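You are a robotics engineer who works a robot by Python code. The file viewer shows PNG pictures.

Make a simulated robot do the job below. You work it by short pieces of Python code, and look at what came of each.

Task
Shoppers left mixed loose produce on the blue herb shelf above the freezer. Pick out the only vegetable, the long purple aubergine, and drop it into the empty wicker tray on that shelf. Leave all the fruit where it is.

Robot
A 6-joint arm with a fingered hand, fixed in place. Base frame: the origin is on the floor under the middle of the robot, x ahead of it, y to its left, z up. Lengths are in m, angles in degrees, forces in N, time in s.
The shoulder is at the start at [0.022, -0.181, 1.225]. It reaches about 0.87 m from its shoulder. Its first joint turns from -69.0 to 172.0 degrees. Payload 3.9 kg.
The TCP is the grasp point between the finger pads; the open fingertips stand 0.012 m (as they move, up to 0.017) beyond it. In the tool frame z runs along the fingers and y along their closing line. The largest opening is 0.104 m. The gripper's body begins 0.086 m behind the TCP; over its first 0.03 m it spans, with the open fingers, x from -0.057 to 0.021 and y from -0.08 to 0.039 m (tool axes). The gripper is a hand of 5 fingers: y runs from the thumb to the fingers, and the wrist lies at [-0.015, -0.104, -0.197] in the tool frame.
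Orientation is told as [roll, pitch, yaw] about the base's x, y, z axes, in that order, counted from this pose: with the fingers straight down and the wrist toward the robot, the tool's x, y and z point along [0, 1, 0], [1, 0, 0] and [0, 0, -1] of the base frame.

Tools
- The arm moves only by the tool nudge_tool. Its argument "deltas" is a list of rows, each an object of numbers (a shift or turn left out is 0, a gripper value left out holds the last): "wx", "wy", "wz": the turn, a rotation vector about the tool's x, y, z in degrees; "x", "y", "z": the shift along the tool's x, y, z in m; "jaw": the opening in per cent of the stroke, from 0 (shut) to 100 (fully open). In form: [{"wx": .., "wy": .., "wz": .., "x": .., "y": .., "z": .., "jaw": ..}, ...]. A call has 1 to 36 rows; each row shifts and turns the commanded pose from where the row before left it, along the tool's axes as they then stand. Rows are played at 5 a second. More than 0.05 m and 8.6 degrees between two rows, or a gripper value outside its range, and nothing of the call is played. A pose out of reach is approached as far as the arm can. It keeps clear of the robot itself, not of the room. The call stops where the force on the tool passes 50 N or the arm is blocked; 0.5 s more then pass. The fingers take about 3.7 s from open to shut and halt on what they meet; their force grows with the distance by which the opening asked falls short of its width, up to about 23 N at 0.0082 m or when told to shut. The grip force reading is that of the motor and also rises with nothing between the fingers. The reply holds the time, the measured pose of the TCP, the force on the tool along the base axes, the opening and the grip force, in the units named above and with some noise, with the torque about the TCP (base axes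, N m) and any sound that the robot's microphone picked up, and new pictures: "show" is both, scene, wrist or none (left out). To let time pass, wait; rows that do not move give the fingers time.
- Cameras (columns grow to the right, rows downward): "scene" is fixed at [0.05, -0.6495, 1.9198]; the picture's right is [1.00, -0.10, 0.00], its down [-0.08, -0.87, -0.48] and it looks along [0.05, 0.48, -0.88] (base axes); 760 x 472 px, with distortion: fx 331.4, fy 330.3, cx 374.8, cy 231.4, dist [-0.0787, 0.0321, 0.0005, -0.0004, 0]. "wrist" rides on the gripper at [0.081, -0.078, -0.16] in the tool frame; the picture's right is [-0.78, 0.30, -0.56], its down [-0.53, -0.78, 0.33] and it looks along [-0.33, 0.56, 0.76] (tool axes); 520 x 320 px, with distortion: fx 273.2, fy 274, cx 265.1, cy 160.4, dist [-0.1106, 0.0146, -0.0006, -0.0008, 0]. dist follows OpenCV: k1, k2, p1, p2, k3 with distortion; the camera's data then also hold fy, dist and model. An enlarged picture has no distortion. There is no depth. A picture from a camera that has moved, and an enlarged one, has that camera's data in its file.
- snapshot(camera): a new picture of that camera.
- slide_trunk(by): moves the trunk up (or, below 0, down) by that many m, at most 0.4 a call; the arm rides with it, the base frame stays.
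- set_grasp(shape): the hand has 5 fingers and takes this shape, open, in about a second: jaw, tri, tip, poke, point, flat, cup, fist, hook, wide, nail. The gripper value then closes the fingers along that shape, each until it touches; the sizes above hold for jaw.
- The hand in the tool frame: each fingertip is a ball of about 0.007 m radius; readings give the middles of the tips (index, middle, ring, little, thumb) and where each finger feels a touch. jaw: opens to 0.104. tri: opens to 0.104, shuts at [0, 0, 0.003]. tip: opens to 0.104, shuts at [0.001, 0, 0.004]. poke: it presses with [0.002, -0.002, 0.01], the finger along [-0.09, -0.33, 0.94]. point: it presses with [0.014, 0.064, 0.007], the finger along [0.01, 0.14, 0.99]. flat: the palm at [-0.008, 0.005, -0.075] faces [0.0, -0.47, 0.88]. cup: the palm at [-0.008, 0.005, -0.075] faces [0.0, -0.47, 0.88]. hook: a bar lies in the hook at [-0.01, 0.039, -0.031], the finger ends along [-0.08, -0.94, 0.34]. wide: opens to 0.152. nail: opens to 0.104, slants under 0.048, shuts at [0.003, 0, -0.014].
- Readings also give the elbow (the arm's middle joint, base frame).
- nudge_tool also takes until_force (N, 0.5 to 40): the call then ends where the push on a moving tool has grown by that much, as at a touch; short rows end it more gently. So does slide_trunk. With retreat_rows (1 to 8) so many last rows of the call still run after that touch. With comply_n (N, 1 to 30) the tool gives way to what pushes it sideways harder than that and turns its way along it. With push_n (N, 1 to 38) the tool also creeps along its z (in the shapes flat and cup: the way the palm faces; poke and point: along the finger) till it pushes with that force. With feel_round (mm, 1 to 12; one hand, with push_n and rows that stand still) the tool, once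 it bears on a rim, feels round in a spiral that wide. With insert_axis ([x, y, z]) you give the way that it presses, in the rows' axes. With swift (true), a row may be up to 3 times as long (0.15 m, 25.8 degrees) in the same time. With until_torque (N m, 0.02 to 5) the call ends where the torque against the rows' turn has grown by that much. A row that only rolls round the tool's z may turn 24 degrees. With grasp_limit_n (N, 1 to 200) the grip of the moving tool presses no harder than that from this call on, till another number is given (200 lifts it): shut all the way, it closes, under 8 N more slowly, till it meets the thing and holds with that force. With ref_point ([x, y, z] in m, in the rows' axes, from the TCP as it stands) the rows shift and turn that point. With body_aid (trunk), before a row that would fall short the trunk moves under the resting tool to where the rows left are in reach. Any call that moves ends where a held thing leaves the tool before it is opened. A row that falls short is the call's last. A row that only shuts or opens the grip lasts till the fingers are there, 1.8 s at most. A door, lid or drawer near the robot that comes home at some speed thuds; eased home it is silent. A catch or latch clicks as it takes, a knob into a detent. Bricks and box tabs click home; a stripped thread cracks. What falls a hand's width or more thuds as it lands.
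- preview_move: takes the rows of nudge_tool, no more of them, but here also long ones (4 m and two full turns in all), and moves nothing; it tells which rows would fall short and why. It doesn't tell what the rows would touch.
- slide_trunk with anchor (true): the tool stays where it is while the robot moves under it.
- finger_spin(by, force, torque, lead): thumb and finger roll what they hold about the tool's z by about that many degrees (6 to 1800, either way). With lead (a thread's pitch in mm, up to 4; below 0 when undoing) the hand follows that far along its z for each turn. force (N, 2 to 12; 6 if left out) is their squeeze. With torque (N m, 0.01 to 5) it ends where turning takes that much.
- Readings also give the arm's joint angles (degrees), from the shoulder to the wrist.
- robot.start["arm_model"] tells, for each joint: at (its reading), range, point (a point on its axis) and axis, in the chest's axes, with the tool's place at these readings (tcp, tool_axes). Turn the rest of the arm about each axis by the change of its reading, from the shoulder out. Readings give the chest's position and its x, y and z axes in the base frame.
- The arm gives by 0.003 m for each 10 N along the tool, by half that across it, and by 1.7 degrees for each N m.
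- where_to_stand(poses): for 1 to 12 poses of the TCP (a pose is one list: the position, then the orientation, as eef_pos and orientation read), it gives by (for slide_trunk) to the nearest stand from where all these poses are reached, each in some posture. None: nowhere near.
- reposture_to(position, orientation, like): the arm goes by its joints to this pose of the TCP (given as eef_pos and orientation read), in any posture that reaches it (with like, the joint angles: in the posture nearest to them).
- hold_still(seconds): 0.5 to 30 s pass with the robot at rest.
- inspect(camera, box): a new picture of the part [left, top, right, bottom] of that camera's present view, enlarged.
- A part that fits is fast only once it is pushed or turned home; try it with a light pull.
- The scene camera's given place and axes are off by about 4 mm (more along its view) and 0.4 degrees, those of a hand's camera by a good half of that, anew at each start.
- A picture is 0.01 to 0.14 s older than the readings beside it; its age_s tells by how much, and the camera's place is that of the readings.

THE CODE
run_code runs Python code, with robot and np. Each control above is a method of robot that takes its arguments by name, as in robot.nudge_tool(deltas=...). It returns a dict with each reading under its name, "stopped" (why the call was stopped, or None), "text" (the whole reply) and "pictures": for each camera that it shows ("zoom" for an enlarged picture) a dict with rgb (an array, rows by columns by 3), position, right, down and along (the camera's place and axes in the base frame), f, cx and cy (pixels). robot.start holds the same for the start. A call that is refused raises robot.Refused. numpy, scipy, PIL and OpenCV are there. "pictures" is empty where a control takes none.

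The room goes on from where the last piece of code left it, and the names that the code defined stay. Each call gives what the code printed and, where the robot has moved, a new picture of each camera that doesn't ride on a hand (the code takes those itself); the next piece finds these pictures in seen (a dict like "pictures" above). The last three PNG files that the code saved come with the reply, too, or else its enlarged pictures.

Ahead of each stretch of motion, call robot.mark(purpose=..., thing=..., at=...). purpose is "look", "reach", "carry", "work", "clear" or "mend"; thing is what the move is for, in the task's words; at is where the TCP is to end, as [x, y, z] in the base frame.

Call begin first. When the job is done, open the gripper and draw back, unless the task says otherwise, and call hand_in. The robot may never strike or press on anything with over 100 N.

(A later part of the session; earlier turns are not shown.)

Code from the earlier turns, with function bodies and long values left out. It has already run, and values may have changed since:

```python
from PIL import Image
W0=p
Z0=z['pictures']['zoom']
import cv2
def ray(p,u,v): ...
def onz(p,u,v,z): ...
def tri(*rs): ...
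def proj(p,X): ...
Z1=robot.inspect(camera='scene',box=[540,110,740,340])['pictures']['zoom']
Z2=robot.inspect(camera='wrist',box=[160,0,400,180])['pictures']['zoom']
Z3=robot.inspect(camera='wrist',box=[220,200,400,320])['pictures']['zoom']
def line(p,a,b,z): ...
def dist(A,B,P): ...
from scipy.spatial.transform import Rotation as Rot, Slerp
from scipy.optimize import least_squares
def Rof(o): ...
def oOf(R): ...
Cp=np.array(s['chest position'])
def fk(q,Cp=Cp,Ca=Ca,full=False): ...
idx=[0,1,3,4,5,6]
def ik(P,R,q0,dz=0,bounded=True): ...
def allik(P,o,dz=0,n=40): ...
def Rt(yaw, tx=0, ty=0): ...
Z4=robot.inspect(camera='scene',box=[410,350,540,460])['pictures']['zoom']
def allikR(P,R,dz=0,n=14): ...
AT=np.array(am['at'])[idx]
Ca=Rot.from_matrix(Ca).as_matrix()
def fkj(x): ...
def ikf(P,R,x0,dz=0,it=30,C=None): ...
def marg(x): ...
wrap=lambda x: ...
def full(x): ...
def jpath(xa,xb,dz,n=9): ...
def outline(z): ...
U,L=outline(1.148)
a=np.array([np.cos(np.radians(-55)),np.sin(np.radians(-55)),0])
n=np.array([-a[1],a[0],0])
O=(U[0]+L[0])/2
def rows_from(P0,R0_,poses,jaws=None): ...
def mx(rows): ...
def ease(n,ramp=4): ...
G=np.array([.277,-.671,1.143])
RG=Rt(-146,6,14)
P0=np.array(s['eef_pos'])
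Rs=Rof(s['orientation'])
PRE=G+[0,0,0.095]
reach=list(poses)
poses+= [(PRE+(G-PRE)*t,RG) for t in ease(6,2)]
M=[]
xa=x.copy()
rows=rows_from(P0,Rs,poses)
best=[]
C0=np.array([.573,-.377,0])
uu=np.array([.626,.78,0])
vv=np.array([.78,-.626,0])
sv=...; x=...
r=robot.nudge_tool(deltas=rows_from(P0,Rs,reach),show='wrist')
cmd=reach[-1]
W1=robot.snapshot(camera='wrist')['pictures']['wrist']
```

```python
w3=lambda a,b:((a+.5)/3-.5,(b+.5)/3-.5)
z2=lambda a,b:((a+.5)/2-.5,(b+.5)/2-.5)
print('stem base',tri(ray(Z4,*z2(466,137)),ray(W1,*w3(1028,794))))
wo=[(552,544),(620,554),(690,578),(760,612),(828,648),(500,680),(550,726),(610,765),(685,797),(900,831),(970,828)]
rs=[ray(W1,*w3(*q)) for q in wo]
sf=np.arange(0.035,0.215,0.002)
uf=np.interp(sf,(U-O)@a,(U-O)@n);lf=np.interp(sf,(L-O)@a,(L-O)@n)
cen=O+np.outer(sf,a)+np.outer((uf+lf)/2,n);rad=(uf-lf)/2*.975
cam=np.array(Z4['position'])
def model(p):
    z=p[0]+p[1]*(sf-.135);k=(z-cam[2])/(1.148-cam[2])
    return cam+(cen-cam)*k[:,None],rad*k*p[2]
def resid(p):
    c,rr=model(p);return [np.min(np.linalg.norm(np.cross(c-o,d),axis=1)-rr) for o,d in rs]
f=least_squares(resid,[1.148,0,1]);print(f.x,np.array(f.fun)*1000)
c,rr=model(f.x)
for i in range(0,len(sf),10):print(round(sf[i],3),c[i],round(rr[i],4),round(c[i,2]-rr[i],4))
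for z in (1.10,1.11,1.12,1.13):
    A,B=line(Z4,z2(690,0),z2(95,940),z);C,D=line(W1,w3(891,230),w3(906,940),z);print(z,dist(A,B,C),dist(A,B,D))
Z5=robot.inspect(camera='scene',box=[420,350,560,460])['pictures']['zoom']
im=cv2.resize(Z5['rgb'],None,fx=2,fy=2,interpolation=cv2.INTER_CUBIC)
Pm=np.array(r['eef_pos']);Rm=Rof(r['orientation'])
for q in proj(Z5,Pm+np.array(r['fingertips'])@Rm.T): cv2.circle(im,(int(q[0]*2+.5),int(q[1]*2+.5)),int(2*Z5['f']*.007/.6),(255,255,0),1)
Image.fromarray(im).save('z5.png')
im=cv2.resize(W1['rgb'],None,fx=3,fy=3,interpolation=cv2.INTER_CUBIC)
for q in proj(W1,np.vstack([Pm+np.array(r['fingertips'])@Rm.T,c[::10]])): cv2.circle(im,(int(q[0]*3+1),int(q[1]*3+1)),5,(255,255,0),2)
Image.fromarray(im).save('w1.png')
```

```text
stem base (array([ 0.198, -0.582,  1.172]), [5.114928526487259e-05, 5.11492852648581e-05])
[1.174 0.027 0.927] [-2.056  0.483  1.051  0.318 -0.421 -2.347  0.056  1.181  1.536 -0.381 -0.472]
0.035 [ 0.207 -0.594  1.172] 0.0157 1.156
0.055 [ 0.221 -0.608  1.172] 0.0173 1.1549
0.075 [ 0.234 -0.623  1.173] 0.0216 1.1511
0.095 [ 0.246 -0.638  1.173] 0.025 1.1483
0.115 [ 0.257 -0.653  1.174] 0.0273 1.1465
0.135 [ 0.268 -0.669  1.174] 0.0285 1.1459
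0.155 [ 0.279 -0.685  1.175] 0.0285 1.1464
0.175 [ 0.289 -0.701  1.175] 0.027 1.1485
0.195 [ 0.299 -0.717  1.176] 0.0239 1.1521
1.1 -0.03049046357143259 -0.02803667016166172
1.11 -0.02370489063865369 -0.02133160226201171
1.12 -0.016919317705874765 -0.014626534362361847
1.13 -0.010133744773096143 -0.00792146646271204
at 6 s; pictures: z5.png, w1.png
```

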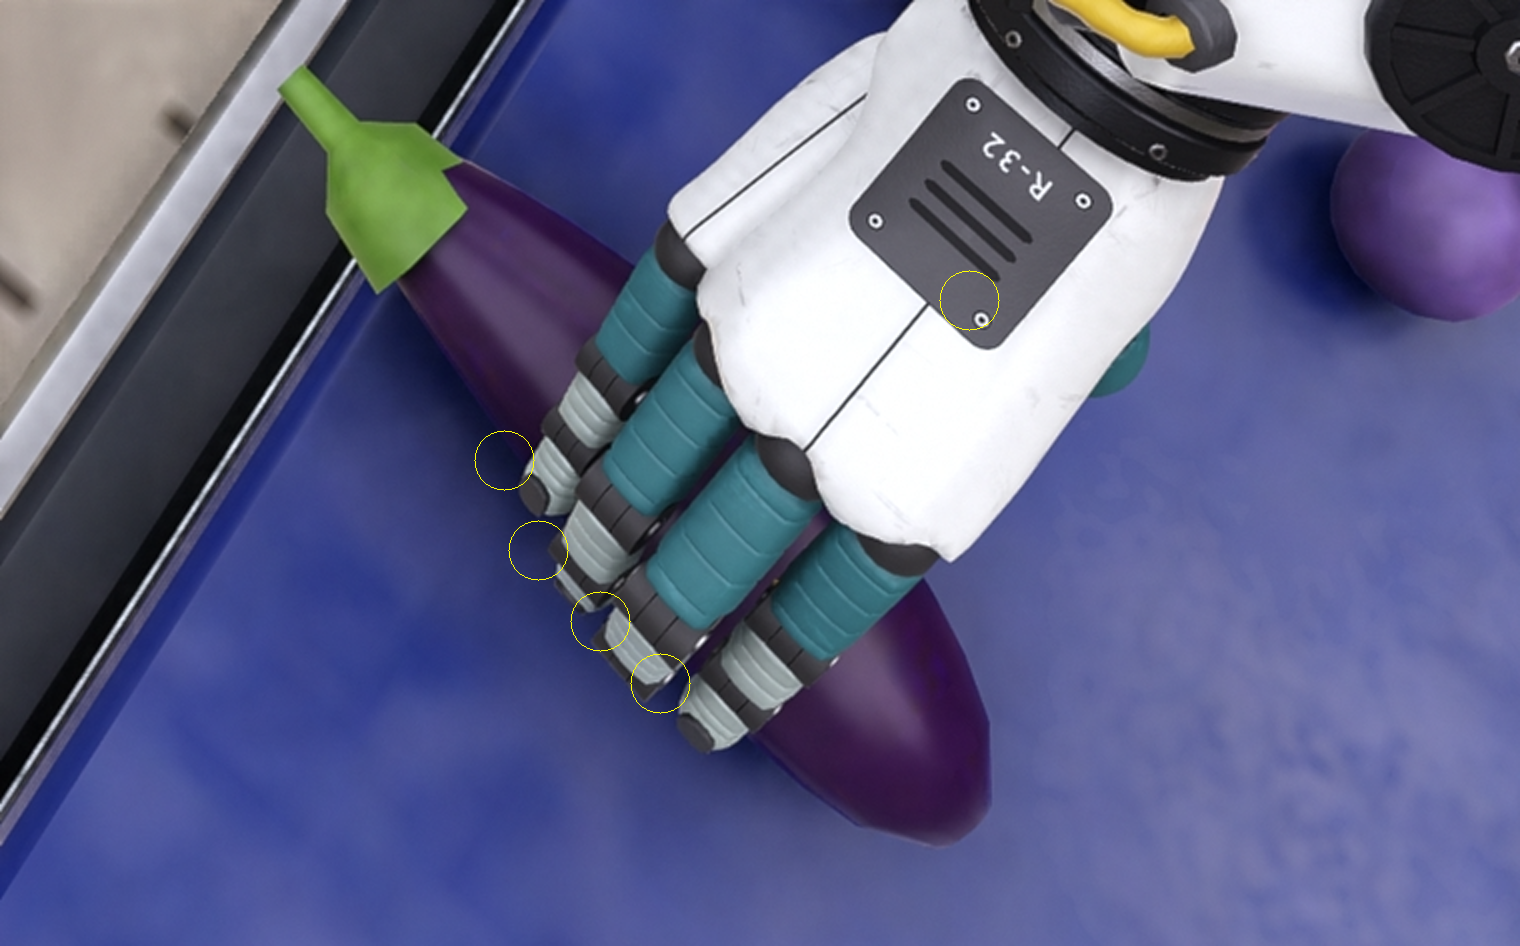

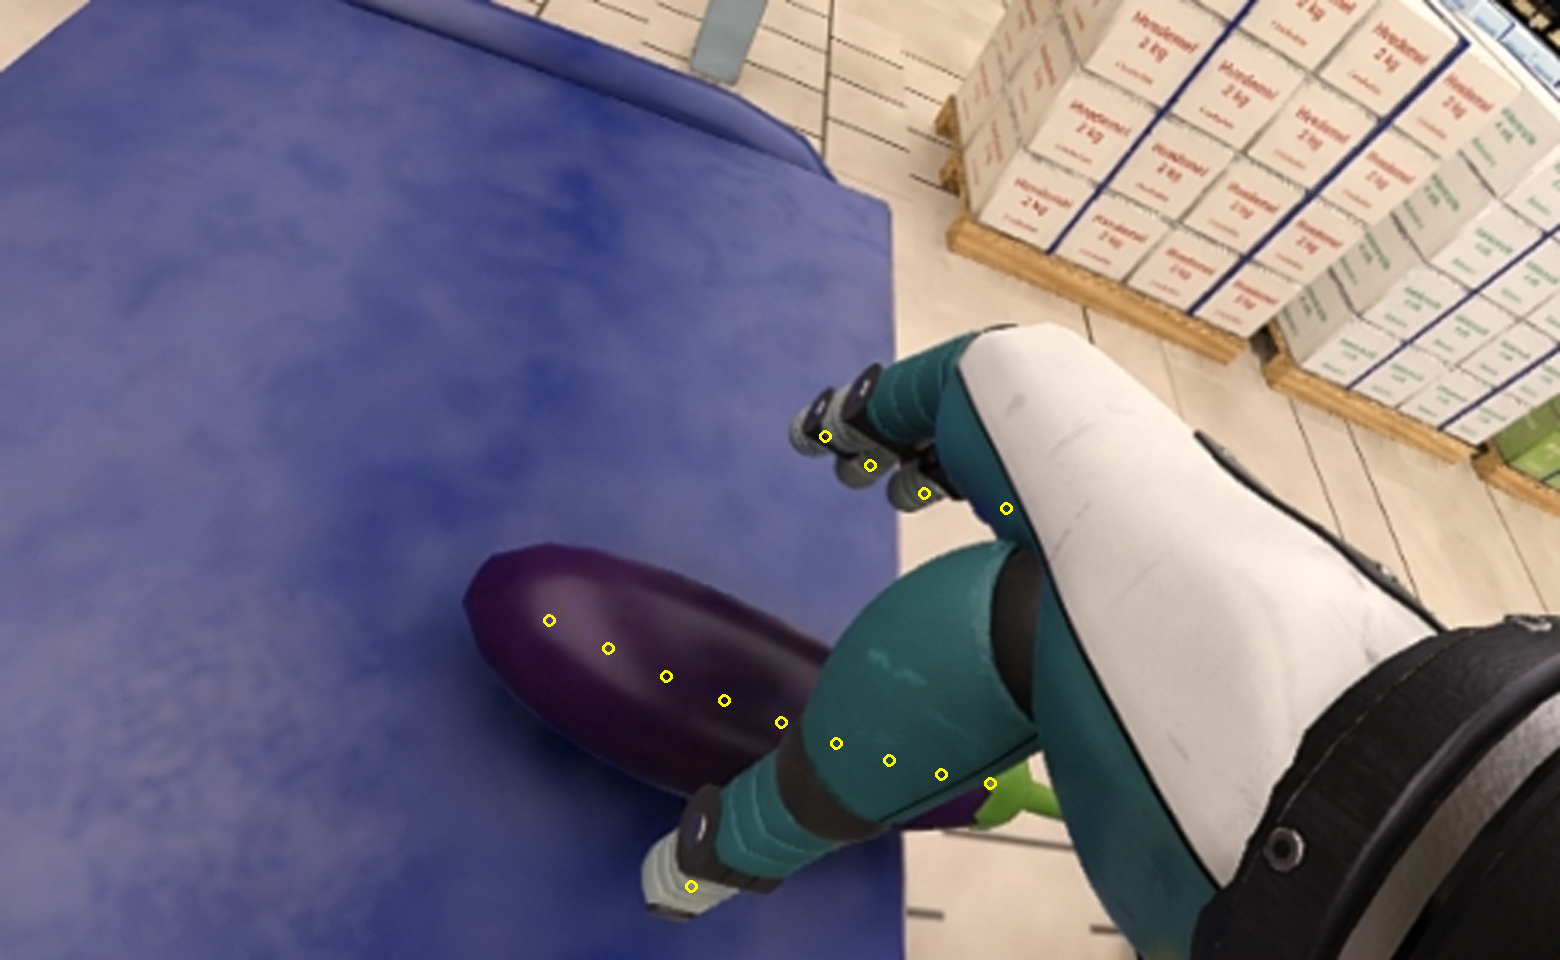

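```python
def corr(p,dp,dw):
    B=np.array([p['right'],p['down'],p['along']]).T;B2=B@Rot.from_rotvec(dw).as_matrix()
    q=dict(p);q['position']=np.array(p['position'])+B@dp;q['right'],q['down'],q['along']=B2.T;return q
tips=Pm+np.array(r['fingertips'])@Rm.T
tipS=[(713,718),(641,655),(592,574),(549,485)];tipW={0:(813,432),1:(859,464),2:(912,487),4:(678,884)}
def pr(rr_,X):
    o,d=rr_;v=X-o;return v-d*(v@d)
def BA(p,out=False):
    S=lambda c_:corr(c_,p[0:3],p[3:6]);Wc=lambda c_:corr(c_,p[6:9],p[9:12])
    zs,z0,k,zr=p[12:16];toff=p[16:19]
    e=[p[0:3]/[.004,.004,.007],p[3:6]/.007,p[6:9]/[.0025,.0025,.004],p[9:12]/.004,toff/.0015]
    z5,z4,z1,z0_=S(Z5),S(Z4),S(Z1),S(Z0);w1,w0,zz2,zz3=Wc(W1),Wc(W0),Wc(Z2),Wc(Z3)
    for i,q in enumerate(tipS): e.append(pr(ray(z5,*z2(*q)),tips[i]+toff)/.002)
    for i,q in tipW.items(): e.append(pr(ray(w1,*w3(*q)),tips[i]+toff)/.002)
    st,d=tri(ray(z4,*z2(466,137)),ray(w1,*w3(1028,794)));e.append(pr(ray(w1,*w3(1028,794)),st)/.001)
    le,d=tri(ray(z0_,330.5,106),ray(zz3,274,193));e.append(pr(ray(zz3,274,193),le)/.0015)
    co,d=tri(ray(z1,331,327),ray(zz2,235,284));e.append(pr(ray(zz2,235,284),co)/.0015);e.append([(co[2]-zs)/.004])
    # aubergine
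    B=np.array([Z4['right'],Z4['down'],Z4['along']]).T;B2=np.array([z4['right'],z4['down'],z4['along']]).T
    dirs=(cen-cam)@B@B2.T;z=z0+k*(sf-.135);kk=(z-z4['position'][2])/dirs[:,2]
    c=z4['position']+dirs*kk[:,None];rr=rad*kk*p[19];e.append([(p[19]-1)/.03])
    ra=[np.min(np.linalg.norm(np.cross(c-o,d),axis=1)-rr) for o,d in [ray(w1,*w3(*q)) for q in wo]];e.append(np.array(ra)/.0015)
    e.append([((c[:,2]-rr).min()-zs)/.002])
    A,Bb=line(z4,z2(690,0),z2(95,940),zs);C,D=line(w1,w3(891,230),w3(906,940),zs);E,F=line(zz3,(66,0),(108,103),zs)
    fe=np.array([dist(A,Bb,D),dist(A,Bb,C)/2,dist(A,Bb,F),dist(A,Bb,E)/1.5]);e.append(fe/.003)
    A,Bb=line(z1,(463,28),(354,308),zr);C,D=line(zz2,(137,0),(251,235),zr);A2,B2=line(z1,(655,97),(602,428),zr);C2,D2=line(zz2,(280,0),(381,198),zr)
    re=np.array([dist(A,Bb,C),dist(A,Bb,D),dist(A2,B2,C2),dist(A2,B2,D2)]);e.append(re/.004)
    if out: return dict(c=c,rr=rr,stem=st,lemon=le,corner=co,ra=np.array(ra),fe=fe,re=re,tray=np.array([onz(z1,*q,zr) for q in [(463,28),(655,97),(602,428),(354,308)]]))
    return np.concatenate(e)
p0=np.zeros(20);p0[12:16]=[1.135,1.165,0,1.19];p0[19]=1
f=least_squares(BA,p0,x_scale=.01,diff_step=None);PB=f.x
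np.set_printoptions(precision=4)
print(PB,f.cost);print('sd',np.sqrt(np.diag(np.linalg.inv(f.jac.T@f.jac)))[12:16])
o=BA(PB,True)
for k_ in ('stem','lemon','corner','ra','fe','re','tray'):print(k_,o[k_])
for i in range(0,len(sf),10):print(round(sf[i],3),o['c'][i],round(o['rr'][i],4))
```

```text
[-0.0033  0.      0.006   0.0017 -0.0064  0.0024  0.0022  0.0005 -0.0013 -0.0016  0.0014 -0.0014  1.1351  1.1661  0.0179  1.1993  0.0002 -0.0006 -0.0001
  0.9852] 7.6655181223831885
sd [0.003  0.0026 0.0199 0.0048]
stem [ 0.1899 -0.5771  1.1647]
lemon [ 0.3889 -0.5407  1.1621]
corner [ 0.5519 -0.38    1.1376]
ra [-0.0009  0.0008  0.0008 -0.0003 -0.0012 -0.0016 -0.0001  0.001   0.0009 -0.0012 -0.0009]
fe [ 0.0024 -0.     -0.0008 -0.0031]
re [-0.0017  0.0005  0.0016 -0.0009]
tray [[ 0.8968  0.0574  1.1993]
 [ 1.1038 -0.1044  1.1993]
 [ 0.7588 -0.5445  1.1993]
 [ 0.5467 -0.3806  1.1993]]
0.035 [ 0.1992 -0.5887  1.1644] 0.0167
0.055 [ 0.2132 -0.6026  1.1647] 0.0185
0.075 [ 0.2259 -0.6173  1.1651] 0.023
0.095 [ 0.238  -0.6324  1.1654] 0.0266
0.115 [ 0.2495 -0.6479  1.1658] 0.0291
0.135 [ 0.2608 -0.6635  1.1661] 0.0303
0.155 [ 0.2717 -0.6794  1.1665] 0.0304
0.175 [ 0.2819 -0.6957  1.1669] 0.0287
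0.195 [ 0.2921 -0.7121  1.1672] 0.0255
at 6 s; pictures: none, as the robot has not moved
```

```python
def chest(r): return np.array(r['chest position']),Rot.from_matrix(np.array(r['chest axes']).T).as_matrix()
def jx(r): return np.array(r['joint angles'])[idx]
G=np.array([.263,-.6665,1.162])
for yaw,tx,ty in ((-146,6,14),(-146,8,14),(-146,6,12),(-146,3,13),(-148,6,14)):
    RG=Rt(yaw,tx,ty);sl=Slerp([0,1],Rot.from_matrix([cmd[1],RG]));poses=[]
    for t in ease(6,2):
        P=cmd[0]+(G-cmd[0])*min(1,t*1.7);P[2]=cmd[0][2]+(G[2]-cmd[0][2])*t;poses.append((P,sl(min(1,t*1.7)).as_matrix()))
    x=jx(r);M=[]
    for P,R in poses: x,ok,sv=ikf(P,R,x,C=chest(r));M.append(round(marg(x),1))
    print(yaw,tx,ty,x.round(1),ok,round(sv,3),np.array(M));print(robot.preview_move(deltas=rows_from(*cmd,poses))['text'])
```

```text
-146 6 14 [  24.4   95.6   81.9 -136.8  128.5  -63.4] False 0 [  1.3  -0.7  -3.5  -6.2  -9.6 -13.5]
would fall short: row 3, 4 (row 3: joint 5 at its end (1 is at the shoulder); short by 0.015 m and 0.0 degrees; the last pose is in reach with the trunk moved by -0.3 m; with body_aid the robot looks for a place from which the rows are in reach)
fingertips at the last pose, as now bent (base frame): [[0.219, -0.702, 1.168], [0.209, -0.689, 1.163], [0.199, -0.674, 1.162], [0.192, -0.656, 1.177], [0.313, -0.634, 1.155]]
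-146 8 14 [  14.7  102.3   80.4 -127.   123.2  -57.9] True 0.053 [ 1.3 -0.7 -3.1 -5.1 -6.8 -8.2]
would fall short: row 3, 4 (row 3: joint 5 at its end (1 is at the shoulder); short by 0.014 m and 1.0 degrees; the last pose is in reach with the trunk moved by -0.3 m; with body_aid the robot looks for a place from which the rows are in reach)
fingertips at the last pose, as now bent (base frame): [[0.218, -0.702, 1.17], [0.208, -0.689, 1.165], [0.199, -0.674, 1.164], [0.192, -0.655, 1.179], [0.313, -0.635, 1.153]]
-146 6 12 [  14.8  102.6   78.5 -124.8  122.4  -59.7] True 0.059 [ 1.3 -0.4 -2.6 -4.5 -6.1 -7.4]
would fall short: row 3, 4 (row 3: joint 5 at its end (1 is at the shoulder); short by 0.009 m and 0.0 degrees; the last pose is in reach with the trunk moved by -0.3 m; with body_aid the robot looks for a place from which the rows are in reach)
fingertips at the last pose, as now bent (base frame): [[0.219, -0.702, 1.167], [0.209, -0.689, 1.163], [0.199, -0.674, 1.163], [0.192, -0.657, 1.178], [0.313, -0.634, 1.155]]
-146 3 13 [  10.4  107.    77.5 -114.5  117.2  -53.7] False 0 [  1.3  -0.7  -3.8  -7.4 -16.2  -2.2]
would fall short: row 3, 4, 6 (row 3: joint 5 at its end (1 is at the shoulder); short by 0.014 m and 1.0 degrees; the last pose is in reach with the trunk moved by -0.3 m; with body_aid the robot looks for a place from which the rows are in reach)
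fingertips at the last pose, as now bent (base frame): [[0.219, -0.703, 1.164], [0.209, -0.69, 1.16], [0.199, -0.675, 1.16], [0.191, -0.658, 1.175], [0.313, -0.634, 1.158]]
-148 6 14 [  15.   102.3   79.1 -125.4  123.   -56.7] True 0.055 [ 1.3 -0.6 -3.  -4.9 -6.6 -8. ]
would fall short: row 3, 4 (row 3: joint 5 at its end (1 is at the shoulder); short by 0.014 m and 1.0 degrees; the last pose is in reach with the trunk moved by -0.3 m; with body_aid the robot looks for a place from which the rows are in reach)
fingertips at the last pose, as now bent (base frame): [[0.217, -0.701, 1.168], [0.208, -0.687, 1.163], [0.199, -0.672, 1.162], [0.192, -0.654, 1.177], [0.314, -0.636, 1.155]]
at 6 s; pictures: scene
```

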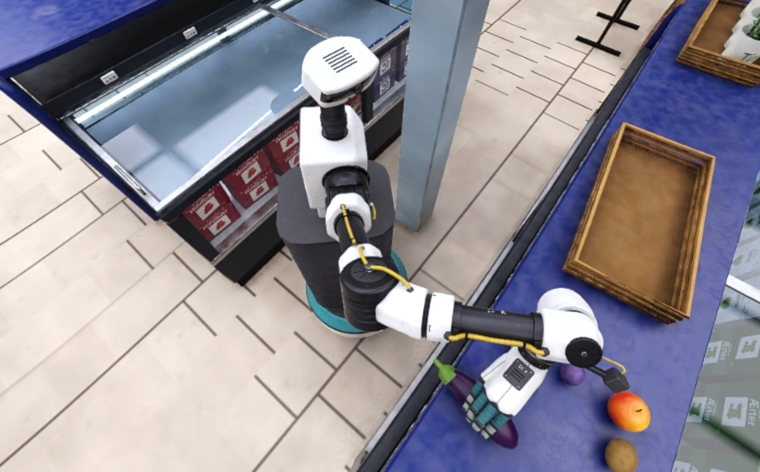

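```python
cc=o['c'];axis_at=lambda s_:np.array([np.interp(s_,sf,cc[:,i]) for i in range(3)])
for s_ in (.140,.146,.152):
  Gs=axis_at(s_)-[0,0,.004];print(s_,Gs)
  for yaw in (-146,-150):
    for tx in (4,8,12):
      row=''
      for ty in (6,9,12,14):
        x,ok,sv=ikf(Gs,Rt(yaw,tx,ty),jx(r),C=chest(r));row+='  ty%2d %5.1f sv%.2f'%(ty,marg(x) if ok else -99,sv)
      print('  ',yaw,tx,row)
TR=o['tray'];C0=TR[3]*[1,1,0];uu=TR[0]-TR[3];uu/=np.linalg.norm(uu);vv=np.array([uu[1],-uu[0],0])
for (u_,v_) in ((.20,.105),(.215,.11)):
  T=C0+u_*uu+v_*vv;print(T)
  for ty in (14,17,20,23):
    out=[]
    for yaw in range(-26,-9,1):
      for tx in (6,9,12,16,20):
            x,ok,sv=ikf(T+[0,0,1.18],Rt(yaw,tx,ty),[66,25,45,-160,60,-165],.125)
            if ok: out.append((round(marg(x),1),yaw,tx,ty,x.round(0)))
    out.sort(key=lambda b:-b[0])
    for q in out[:3]:print('  ',q)
```

```text
0.14 [ 0.2635 -0.6675  1.1622]
   -146 4   ty 6  -2.0 sv0.13  ty 9  -4.5 sv0.09  ty12 -10.9 sv0.01  ty14 -99.0 sv0.00
   -146 8   ty 6  -0.9 sv0.15  ty 9  -2.5 sv0.13  ty12  -4.9 sv0.09  ty14  -7.4 sv0.06
   -146 12   ty 6  -0.3 sv0.18  ty 9  -1.4 sv0.16  ty12  -2.8 sv0.13  ty14  -4.1 sv0.11
   -150 4   ty 6  -1.0 sv0.15  ty 9  -2.5 sv0.13  ty12  -4.8 sv0.09  ty14  -7.3 sv0.06
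   -150 8   ty 6  -0.3 sv0.18  ty 9  -1.2 sv0.16  ty12  -2.6 sv0.13  ty14  -3.8 sv0.12
   -150 12   ty 6   0.0 sv0.20  ty 9  -0.6 sv0.18  ty12  -1.5 sv0.17  ty14  -2.2 sv0.15
0.146 [ 0.2668 -0.6723  1.1623]
   -146 4   ty 6   0.2 sv0.14  ty 9  -1.8 sv0.11  ty12  -5.2 sv0.07  ty14 -99.0 sv0.00
   -146 8   ty 6   0.9 sv0.17  ty 9  -0.4 sv0.14  ty12  -2.2 sv0.11  ty14  -4.0 sv0.09
   -146 12   ty 6   1.3 sv0.19  ty 9   0.4 sv0.17  ty12  -0.8 sv0.15  ty14  -1.8 sv0.13
   -150 4   ty 6   0.9 sv0.16  ty 9  -0.3 sv0.14  ty12  -2.1 sv0.11  ty14  -3.9 sv0.09
   -150 8   ty 6   1.3 sv0.18  ty 9   0.6 sv0.17  ty12  -0.5 sv0.15  ty14  -1.5 sv0.13
   -150 12   ty 6   1.5 sv0.20  ty 9   1.0 sv0.19  ty12   0.3 sv0.18  ty14  -0.4 sv0.16
0.152 [ 0.2701 -0.677   1.1625]
   -146 4   ty 6   2.2 sv0.16  ty 9   0.6 sv0.13  ty12  -1.9 sv0.09  ty14  -4.7 sv0.06
   -146 8   ty 6   2.7 sv0.18  ty 9   1.6 sv0.16  ty12   0.1 sv0.13  ty14  -1.3 sv0.11
   -146 12   ty 6   2.9 sv0.19  ty 9   2.2 sv0.18  ty12   1.2 sv0.16  ty14   0.3 sv0.14
   -150 4   ty 6   2.6 sv0.17  ty 9   1.7 sv0.16  ty12   0.2 sv0.13  ty14  -1.1 sv0.11
   -150 8   ty 6   2.9 sv0.19  ty 9   2.3 sv0.18  ty12   1.4 sv0.16  ty14   0.5 sv0.15
   -150 12   ty 6   2.9 sv0.21  ty 9   2.5 sv0.20  ty12   1.9 sv0.19  ty14   1.4 sv0.18
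[ 0.7536 -0.29    0.    ]
   (np.float64(1.9), -14, 20, 14, array([  59.,   21.,   60., -161.,   59., -170.]))
   (np.float64(1.6), -15, 20, 14, array([  59.,   20.,   60., -162.,   60., -169.]))
   (np.float64(1.5), -15, 16, 14, array([  62.,   20.,   56., -162.,   63., -171.]))
   (np.float64(4.3), -15, 20, 17, array([  58.,   21.,   60., -160.,   59., -168.]))
   (np.float64(3.6), -16, 16, 17, array([  61.,   21.,   56., -160.,   62., -168.]))
   (np.float64(3.1), -16, 20, 17, array([  58.,   21.,   60., -161.,   59., -166.]))
   (np.float64(6.0), -16, 20, 20, array([  58.,   21.,   60., -158.,   58., -165.]))
   (np.float64(5.8), -17, 16, 20, array([  61.,   21.,   56., -158.,   61., -166.]))
   (np.float64(5.1), -15, 20, 20, array([  58.,   22.,   59., -157.,   57., -167.]))
   (np.float64(7.8), -18, 16, 23, array([  60.,   22.,   56., -156.,   60., -164.]))
   (np.float64(7.5), -17, 20, 23, array([  57.,   22.,   60., -157.,   57., -163.]))
   (np.float64(7.4), -16, 20, 23, array([  57.,   22.,   59., -155.,   57., -165.]))
[ 0.7668 -0.2814  0.    ]
   (np.float64(1.3), -14, 20, 14, array([  61.,   19.,   55., -163.,   57., -171.]))
   (np.float64(0.7), -15, 16, 14, array([  65.,   18.,   51., -163.,   60., -171.]))
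   (np.float64(0.1), -16, 12, 14, array([  68.,   18.,   46., -164.,   62., -172.]))
   (np.float64(2.8), -15, 20, 17, array([  61.,   19.,   55., -161.,   57., -168.]))
   (np.float64(2.5), -16, 16, 17, array([  64.,   19.,   51., -161.,   59., -169.]))
   (np.float64(2.2), -17, 12, 17, array([  68.,   19.,   46., -162.,   62., -170.]))
   (np.float64(4.4), -17, 16, 20, array([  63.,   19.,   51., -160.,   59., -167.]))
   (np.float64(4.4), -16, 20, 20, array([  60.,   20.,   56., -160.,   56., -166.]))
   (np.float64(4.4), -15, 20, 20, array([  61.,   20.,   55., -158.,   56., -168.]))
   (np.float64(6.7), -16, 20, 23, array([  60.,   20.,   55., -157.,   55., -165.]))
   (np.float64(6.2), -18, 16, 23, array([  63.,   20.,   52., -158.,   58., -165.]))
   (np.float64(6.1), -19, 12, 23, array([  66.,   20.,   47., -158.,   60., -166.]))
at 6 s; pictures: none, as the robot has not moved
```

```python
G=axis_at(.148);G[2]=1.1635;RG=Rt(-148,8,9)
sl=Slerp([0,1],Rot.from_matrix([cmd[1],RG]));poses=[]
for t in ease(6,2):
    P=cmd[0]+(G-cmd[0])*min(1,t*1.5);P[2]=cmd[0][2]+(G[2]-cmd[0][2])*t;poses.append((P,sl(min(1,t*1.5)).as_matrix()))
rows=rows_from(*cmd,poses);pv=robot.preview_move(deltas=rows)['text'];print(pv)
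if pv.startswith('every row'):
    robot.mark(purpose='reach',thing='aubergine',at=G.tolist())
    r=robot.nudge_tool(deltas=rows,show='wrist');print(r['text']);cmd=poses[-1];print(G,oOf(RG))
    W2=r['pictures']['wrist']
    im=cv2.resize(W2['rgb'],None,fx=3,fy=3,interpolation=cv2.INTER_CUBIC)
    for q in proj(corr(W2,PB[6:9],PB[9:12]),cc[::10]): cv2.circle(im,(int(q[0]*3+1),int(q[1]*3+1)),5,(255,255,0),2)
    Image.fromarray(im).save('w2.png')
```

```text
every row is in reach
fingertips at the last pose, as now bent (base frame): [[0.222, -0.708, 1.171], [0.212, -0.694, 1.167], [0.204, -0.679, 1.168], [0.198, -0.662, 1.184], [0.319, -0.643, 1.155]]
time: 7.4
eef_pos: [0.2683, -0.6733, 1.1644]
orientation: [9.1, -8.0, -149.4]
force: [0.5, 0.2, -1.0]
ft_torque: [-0.03, 0.0, -0.01]
gripper_width: 0.1036
grip_force: 0.1
shape: jaw
fingertips: [[0.0054, 0.058, 0.0035], [-0.0107, 0.0588, 0.0033], [-0.0284, 0.0594, 0.0001], [-0.0436, 0.0568, -0.0183], [-0.0002, -0.0592, 0.0017]]
joint angles: [-1.4, 113.4, 0.0, 70.8, -109.2, 114.8, -56.8]
elbow: [0.0626, -0.4828, 1.3531]
joints allow a turn about the tool's z of: [20.0, 0.0]
trunk travel left (down, up): [-0.33, 0.128]
chest position: [-0.0172, -0.0057, 1.2253]
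chest axes: [[0.999, 0.0002, -0.0446], [0.0, 1.0, 0.0047], [0.0446, -0.0047, 0.999]]
[ 0.2679 -0.6739  1.1635] [   9.087    -7.9009 -149.2595]
at 7 s; pictures: scene, w2.png
```

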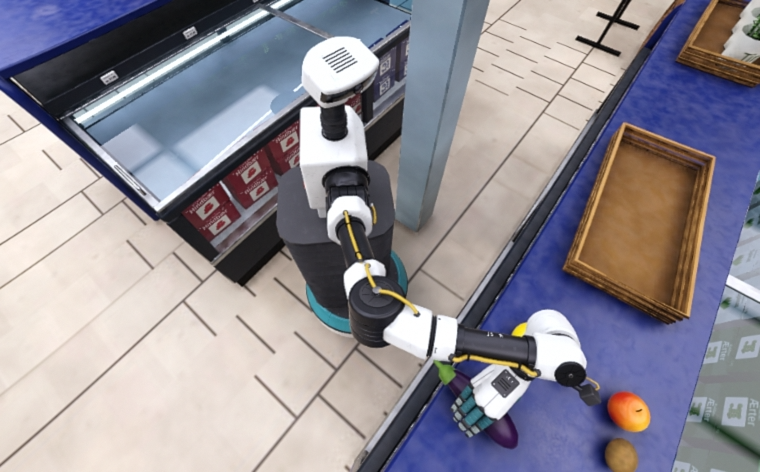

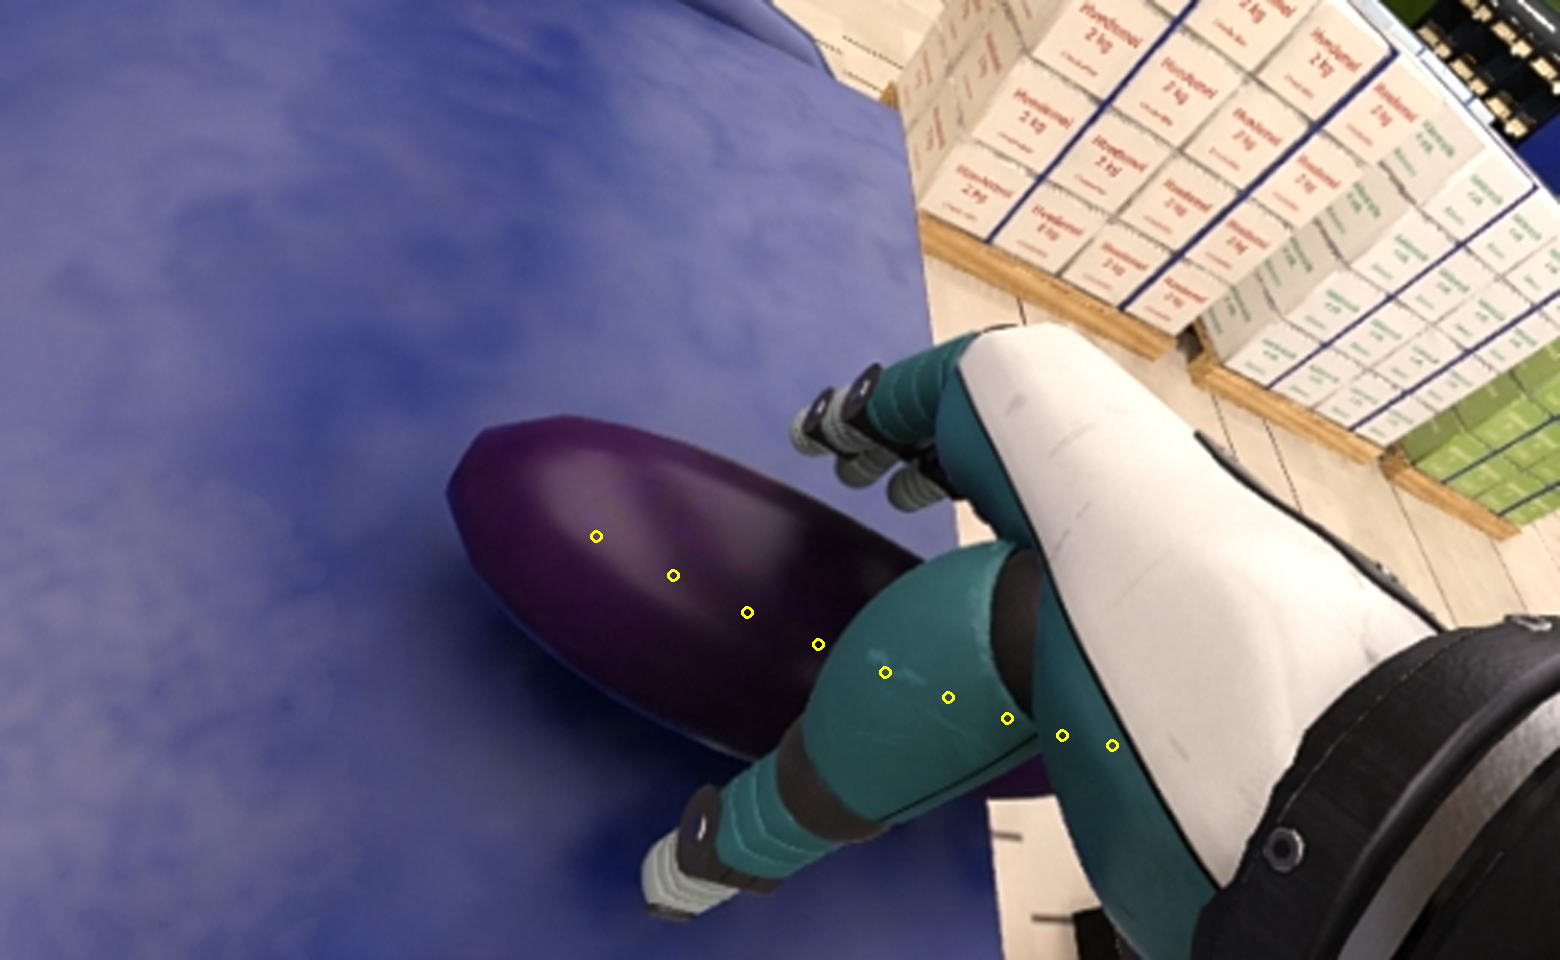

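```python
w2=corr(W2,PB[6:9],PB[9:12])
wo2=[(640,427),(720,456),(800,495),(900,550),(530,635),(620,698),(750,757),(1000,798)]
e=np.array([np.min(np.linalg.norm(np.cross(cc-o_,d),axis=1)-o['rr']) for o_,d in [ray(w2,*w3(*q)) for q in wo2]]);print(e)
if np.abs(e).max()<.005:
    r=robot.nudge_tool(deltas=[{'jaw':0},{},{}],grasp_limit_n=18,show='wrist');print(r['text'])
    W3=r['pictures']['wrist'];Image.fromarray(W3['rgb']).resize((1040,640),Image.LANCZOS).save('w3.png')
```

```text
[ 0.0003  0.0002 -0.0007 -0.0013 -0.0004  0.0001 -0.0006 -0.0029]
time: 10.0
eef_pos: [0.2683, -0.6732, 1.1642]
orientation: [9.1, -8.0, -149.4]
force: [-1.3, 0.1, 0.6]
mean force: [-0.08, -0.16, 0.17]
ft_torque: [0.0, 0.03, 0.03]
gripper_width: 0.0524
grip_force: 18.0
shape: jaw
fingertips: [[0.0061, 0.0343, 0.0036], [-0.0109, 0.0363, 0.004], [-0.0276, 0.0351, 0.0005], [-0.0431, 0.0315, -0.0125], [0.0011, -0.0323, 0.0036]]
touch: [[0.0062, 0.031, 0.0052], [-0.0113, 0.0307, 0.004], [-0.0279, 0.0305, 0.001], [-0.0431, 0.0265, -0.0098], [0.0012, -0.0287, 0.003]]
joint angles: [-1.4, 113.4, 0.0, 70.7, -109.1, 114.8, -56.8]
elbow: [0.0626, -0.4828, 1.3531]
joints allow a turn about the tool's z of: [20.0, 0.0]
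trunk travel left (down, up): [-0.33, 0.128]
chest position: [-0.0172, -0.0057, 1.2253]
chest axes: [[0.999, 0.0002, -0.0446], [0.0, 1.0, 0.0046], [0.0446, -0.0046, 0.999]]
at 10 s; pictures: scene, w3.png
```

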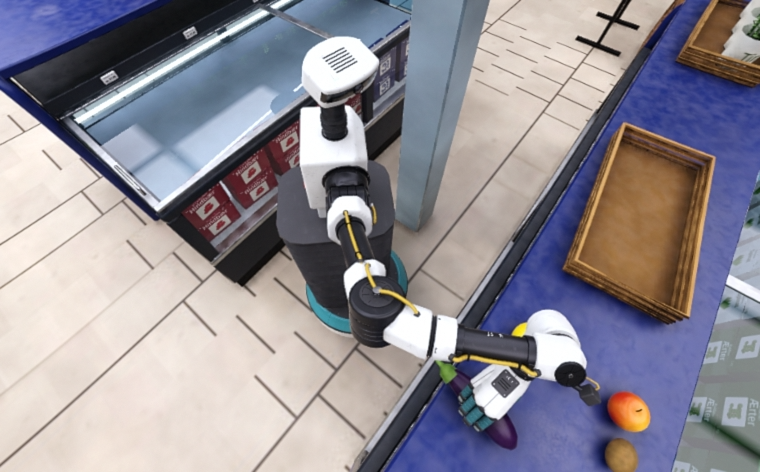

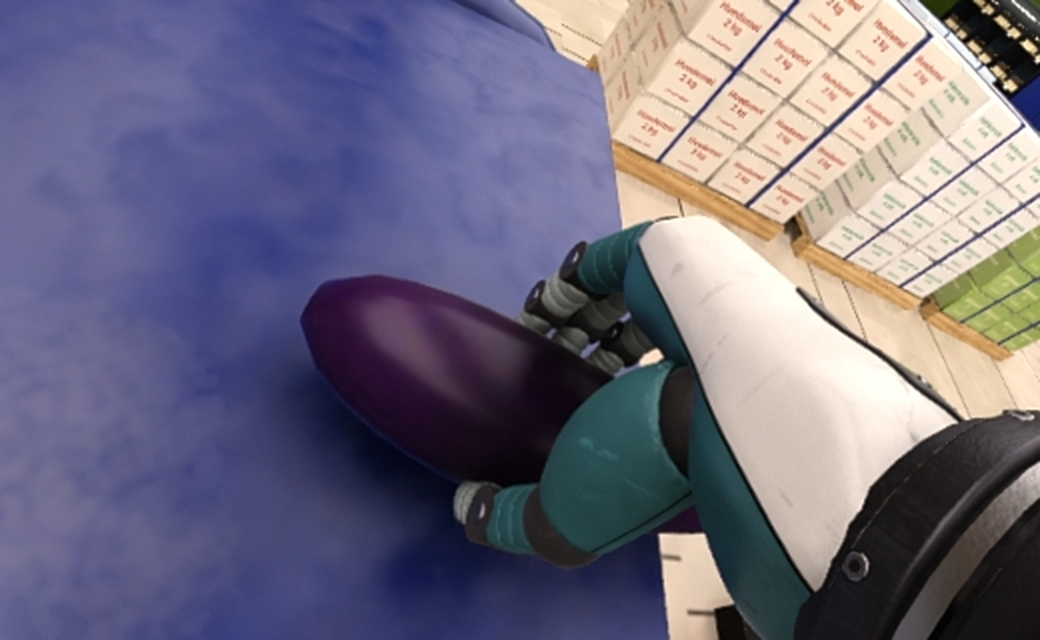

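```python
T=C0+.205*uu+.105*vv+[0,0,1.185]
robot.mark(purpose='carry',thing='aubergine',at=T.tolist())
r=robot.slide_trunk(by=0.122);print(r['text'])
W4=robot.snapshot(camera='wrist')['pictures']['wrist'];Image.fromarray(W4['rgb']).resize((1040,640),Image.LANCZOS).save('w4.png')
```

```text
time: 12.1
eef_pos: [0.2691, -0.6727, 1.2844]
orientation: [9.0, -7.9, -149.3]
force: [0.2, -0.8, -3.4]
ft_torque: [0.0, -0.02, 0.02]
gripper_width: 0.0519
grip_force: 17.8
shape: jaw
fingertips: [[0.0061, 0.0343, 0.0036], [-0.0109, 0.0363, 0.004], [-0.0269, 0.0351, 0.0004], [-0.0431, 0.0315, -0.0125], [0.0009, -0.0331, 0.0031]]
touch: [[0.0062, 0.0308, 0.0043], [-0.0109, 0.0316, 0.0054], [-0.0275, 0.0305, 0.0008], [-0.0433, 0.0265, -0.0092], [0.0007, -0.0282, 0.0017]]
joint angles: [-9.8, 116.6, 0.0, 68.1, -103.8, 111.1, -56.0]
elbow: [0.0646, -0.4774, 1.4931]
trunk travel left (down, up): [-0.452, 0.006]
chest position: [-0.0286, -0.0076, 1.3476]
chest axes: [[1.0, 0.0, -0.0006], [0.0, 1.0, 0.0052], [0.0006, -0.0052, 1.0]]
at 12 s; pictures: scene, w4.png
```

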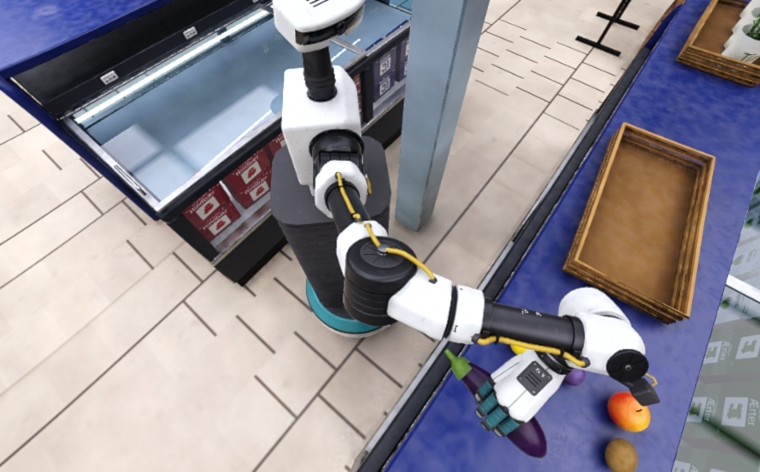

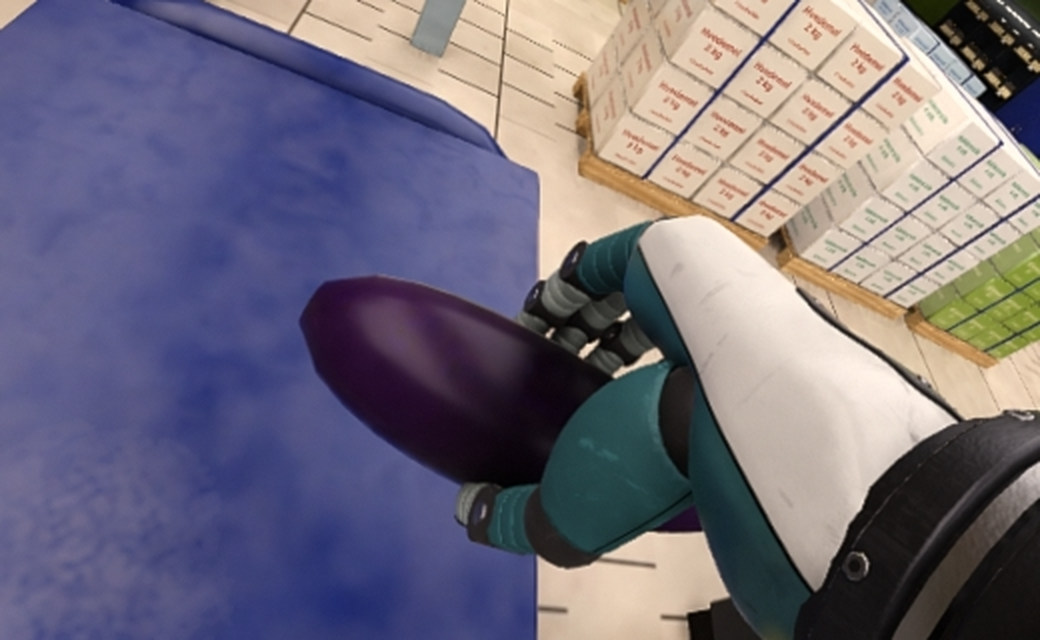

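```python
CH=chest(r);xa=jx(r)
def fkc(x):
    p,R,_,ps=fkj(x);return CH[0]+CH[1]@p,CH[1]@R,CH[0]+ps@CH[1].T
print(fkc(xa)[0],r['eef_pos'])
ax_=(cc[-1]-cc[0]);ax_/=np.linalg.norm(ax_)
body=np.vstack([o['stem']-0.02*ax_,cc[::6]]);brad=np.r_[.005,o['rr'][::6]]
bodyT=(body-np.array([0.2683,-0.6732,1.1642]))@RG
def low(P,R): return ((P+bodyT@R.T)[:,2]-brad).min()
best=[]
for X in (.38,.42,.46,.50):
 for Y in (-.64,-.61,-.58,-.55):
  for Z in (1.31,1.335):
   for yaw in (-95,-85,-75,-65,-55):
    for tx,ty in ((10,9),(10,14),(16,12),(16,17),(22,15)):
        xb,ok,sv=ikf([X,Y,Z],Rt(yaw,tx,ty),[55,70,80,-145,100,-115],C=CH)
        if ok and xb[1]<90 and marg(xb)>4 and sv>.12:
            zs=min(low(*fkc(xa+(xb-xa)*t)[:2]) for t in np.linspace(0,1,9))
            best.append((round(float(zs),3),X,Y,Z,yaw,tx,ty,xb.round(0),round(float(sv),2)))
best.sort(key=lambda b:-b[0]);print(len(best))
for b in best[:22]:print(b)
print(T)
for ty in (13,15,17,19):
    out=[]
    for yaw in range(-24,-9,1):
      for tx in (9,12,16,20):
            x,ok,sv=ikf(T,Rt(yaw,tx,ty),[66,25,45,-160,60,-165],C=CH)
            x2,ok2,sv=ikf(T+[-.02,-.025,.09],Rt(yaw,tx,ty),x,C=CH)
            if ok: out.append((round(float(marg(x)),1),yaw,tx,ty,x.round(0),x2.round(0)))
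    out.sort(key=lambda b:-b[0])
    for q in out[:3]:print('  ',q)
```

```text
[ 0.2699 -0.67    1.2872] [0.2691, -0.6727, 1.2844]
153
(1.243, 0.38, -0.64, 1.335, -85, 10, 9, array([  46.,   79.,   89., -151.,  110., -122.]), 0.13)
(1.24, 0.42, -0.64, 1.335, -65, 10, 9, array([  46.,   79.,   82., -140.,   96., -137.]), 0.13)
(1.238, 0.42, -0.64, 1.335, -75, 10, 14, array([  46.,   78.,   85., -145.,   99., -125.]), 0.14)
(1.236, 0.42, -0.64, 1.335, -75, 16, 12, array([  43.,   79.,   89., -149.,   98., -122.]), 0.14)
(1.236, 0.42, -0.61, 1.335, -65, 10, 9, array([  45.,   79.,   88., -140.,   99., -132.]), 0.13)
(1.234, 0.42, -0.61, 1.335, -75, 10, 14, array([  46.,   78.,   90., -145.,  103., -122.]), 0.14)
(1.234, 0.46, -0.64, 1.335, -55, 16, 12, array([  43.,   79.,   80., -136.,   82., -140.]), 0.14)
(1.233, 0.46, -0.64, 1.335, -55, 10, 14, array([  51.,   75.,   74., -137.,   88., -146.]), 0.16)
(1.232, 0.42, -0.64, 1.335, -75, 10, 9, array([  52.,   73.,   84., -154.,  105., -133.]), 0.18)
(1.231, 0.42, -0.64, 1.335, -85, 16, 17, array([  45.,   75.,   91., -158.,  105., -115.]), 0.16)
(1.231, 0.42, -0.61, 1.335, -75, 16, 12, array([  43.,   78.,   95., -150.,  103., -120.]), 0.14)
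(1.231, 0.42, -0.58, 1.335, -65, 10, 9, array([  46.,   78.,   93., -141.,  104., -129.]), 0.14)
(1.231, 0.46, -0.64, 1.335, -65, 16, 17, array([  44.,   78.,   83., -143.,   87., -128.]), 0.15)
(1.23, 0.46, -0.64, 1.335, -65, 22, 15, array([  39.,   79.,   88., -147.,   85., -123.]), 0.14)
(1.23, 0.46, -0.61, 1.335, -55, 10, 14, array([  48.,   75.,   80., -136.,   90., -141.]), 0.16)
(1.23, 0.46, -0.61, 1.335, -55, 16, 12, array([  42.,   79.,   86., -136.,   86., -135.]), 0.13)
(1.229, 0.42, -0.64, 1.335, -85, 10, 14, array([  52.,   71.,   86., -160.,  108., -123.]), 0.18)
(1.229, 0.42, -0.58, 1.335, -75, 10, 14, array([  46.,   76.,   95., -146.,  108., -119.]), 0.15)
(1.229, 0.42, -0.58, 1.335, -75, 22, 15, array([  38.,   81.,  104., -151.,  104., -109.]), 0.13)
(1.228, 0.46, -0.64, 1.335, -55, 10, 9, array([  55.,   71.,   75., -145.,   92., -151.]), 0.19)
(1.227, 0.42, -0.61, 1.335, -75, 10, 9, array([  51.,   72.,   89., -154.,  109., -130.]), 0.18)
(1.227, 0.46, -0.64, 1.31, -55, 10, 14, array([  42.,   78.,   75., -131.,   82., -142.]), 0.13)
[ 0.7567 -0.2861  1.185 ]
   (0.2, -14, 20, 13, array([  59.,   19.,   56., -164.,   59., -171.]), array([  66.,   22.,   60., -162.,   70., -172.]))
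   (-0.3, -13, 20, 13, array([  60.,   19.,   55., -162.,   58., -172.]), array([  66.,   23.,   59., -160.,   69., -173.]))
   (-0.4, -15, 16, 13, array([  63.,   18.,   52., -164.,   61., -171.]), array([  70.,   22.,   55., -163.,   72., -172.]))
   (1.7, -14, 20, 15, array([  59.,   19.,   56., -162.,   58., -170.]), array([  66.,   23.,   60., -160.,   69., -171.]))
   (1.2, -15, 16, 15, array([  62.,   19.,   51., -162.,   61., -171.]), array([  69.,   22.,   55., -161.,   72., -171.]))
   (0.8, -15, 20, 15, array([  59.,   19.,   56., -163.,   58., -169.]), array([  66.,   23.,   60., -161.,   69., -169.]))
   (2.8, -15, 20, 17, array([  59.,   19.,   56., -161.,   57., -168.]), array([  66.,   23.,   60., -159.,   69., -169.]))
   (2.5, -16, 16, 17, array([  62.,   19.,   52., -162.,   60., -169.]), array([  69.,   23.,   55., -160.,   71., -169.]))
   (2.3, -14, 20, 17, array([  59.,   20.,   55., -160.,   57., -170.]), array([  66.,   23.,   59., -158.,   68., -170.]))
   (4.3, -15, 20, 19, array([  58.,   20.,   56., -159.,   57., -168.]), array([  65.,   24.,   60., -157.,   68., -168.]))
   (3.5, -16, 16, 19, array([  62.,   20.,   51., -159.,   60., -168.]), array([  68.,   23.,   55., -158.,   71., -169.]))
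   (3.3, -17, 16, 19, array([  61.,   19.,   52., -161.,   60., -167.]), array([  68.,   23.,   56., -159.,   71., -167.]))
at 12 s; pictures: none, as the robot has not moved
```

```python
PM=np.array([.42,-.625,1.335]);RM=Rt(-72,11,12)
xb,ok,sv=ikf(PM,RM,[46,78,85,-145,99,-125],C=CH);print(xb,ok,sv)
lows=[]
for t in np.linspace(0,1,9):
    P,R,ps=fkc(xa+(xb-xa)*t);lows.append(low(P,R));print(P,round(lows[-1],3),R[:,2].round(2))
if ok and min(lows)>1.23:
    r=robot.reposture_to(position=PM.tolist(),orientation=oOf(RM).tolist(),like=full(xb).tolist());print(r['text']);cmd=(PM,RM)
    W5=robot.snapshot(camera='wrist')['pictures']['wrist'];Image.fromarray(W5['rgb']).resize((1040,640),Image.LANCZOS).save('w5.png')
```

```text
[  45.0855   78.7519   87.467  -144.3542   99.8512 -126.2503] True 0.13670141497138702
[ 0.2699 -0.67    1.2872] 1.259 [-0.04 -0.21 -0.98]
[ 0.2735 -0.6736  1.2779] 1.249 [ 0.   -0.14 -0.99]
[ 0.283 -0.674  1.27 ] 1.241 [ 0.04 -0.08 -1.  ]
[ 0.2981 -0.6715  1.2653] 1.237 [ 0.07 -0.04 -1.  ]
[ 0.318  -0.6664  1.2652] 1.237 [ 0.1  -0.01 -0.99]
[ 0.3416 -0.659   1.2712] 1.243 [ 0.13 -0.01 -0.99]
[ 0.3676 -0.6495  1.2843] 1.256 [ 0.16 -0.03 -0.99]
[ 0.3944 -0.6381  1.3054] 1.276 [ 0.2  -0.06 -0.98]
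[ 0.42  -0.625  1.335] 1.306 [ 0.25 -0.12 -0.96]
Traceback (most recent call last):
  File "code24", line 8, in <module>
    r=robot.reposture_to(position=PM.tolist(),orientation=oOf(RM).tolist(),like=full(xb).tolist());print(r['text']);cmd=(PM,RM)
Refused: it found no way there; nothing moved
at 12 s; pictures: scene
```

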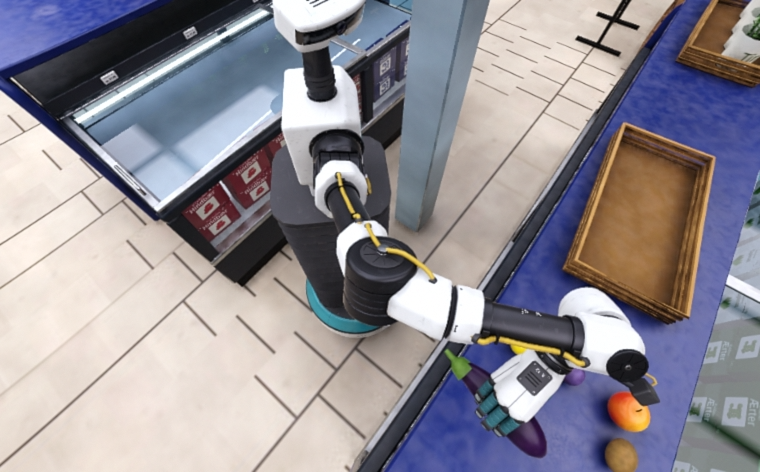

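```python
Pn=np.array(r['eef_pos']);Rn=Rof(r['orientation']);off=Pn-fkc(xa)[0]
RT=Rt(-16,16,19);TA_=T+[-.01,-.012,.09]
xc,ok,_=ikf(TA_,RT,[68,23,55,-158,71,-169],C=CH);print(xc,ok)
leg1=[(fkc(xa+(xb-xa)*t)[0]+off,fkc(xa+(xb-xa)*t)[1]) for t in np.linspace(0,1,15)[1:]]
sl=Slerp([0,1],Rot.from_matrix([RM,RT]))
leg2=[(PM+(TA_-PM)*t,sl(t).as_matrix()) for t in np.linspace(0,1,15)[1:]]
x=xb.copy()
for P,R in leg2:
    x,ok,sv=ikf(P,R,x,C=CH);print(P,x.round(0),ok,round(sv,2))
print(robot.preview_move(deltas=rows_from(Pn,Rn,leg1))['text'])
print(robot.preview_move(deltas=rows_from(Pn,Rn,leg1+leg2))['text'])
print(robot.where_to_stand(poses=[[*TA_,*oOf(RT)],[*T,*oOf(RT)]])['text'])
```

```text
[  69.8463   21.1491   52.7319 -160.0871   69.2347 -168.2993] True
[ 0.4433 -0.6016  1.3307] [  48.   74.   89. -147.  101. -129.] True 0.17
[ 0.4667 -0.5783  1.3264] [  50.   69.   90. -149.  101. -131.] True 0.2
[ 0.49   -0.5549  1.3221] [  51.   64.   90. -152.  101. -134.] True 0.23
[ 0.5133 -0.5316  1.3179] [  53.   59.   90. -153.  100. -136.] True 0.25
[ 0.5367 -0.5082  1.3136] [  54.   55.   89. -155.   99. -139.] True 0.28
[ 0.56   -0.4849  1.3093] [  55.   50.   88. -157.   97. -141.] True 0.31
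[ 0.5833 -0.4615  1.305 ] [  56.   46.   86. -158.   95. -144.] True 0.33
[ 0.6067 -0.4382  1.3007] [  58.   42.   84. -159.   92. -147.] True 0.35
[ 0.63   -0.4148  1.2964] [  59.   38.   81. -160.   90. -150.] True 0.37
[ 0.6533 -0.3915  1.2921] [  61.   34.   77. -161.   86. -153.] True 0.37
[ 0.6767 -0.3681  1.2879] [  62.   31.   73. -161.   83. -156.] True 0.36
[ 0.7    -0.3448  1.2836] [  64.   27.   67. -161.   79. -160.] True 0.34
[ 0.7233 -0.3214  1.2793] [  67.   24.   61. -161.   74. -164.] True 0.31
[ 0.7467 -0.2981  1.275 ] [  70.   21.   53. -160.   69. -168.] True 0.27
every row is in reach
fingertips at the last pose, as now bent (base frame): [[0.435, -0.659, 1.339], [0.419, -0.665, 1.335], [0.403, -0.669, 1.336], [0.384, -0.669, 1.343], [0.411, -0.597, 1.325]]
every row is in reach
fingertips at the last pose, as now bent (base frame): [[0.78, -0.304, 1.284], [0.777, -0.32, 1.279], [0.77, -0.335, 1.277], [0.759, -0.351, 1.282], [0.717, -0.286, 1.265]]
by: 0.0
at 12 s; pictures: scene
```

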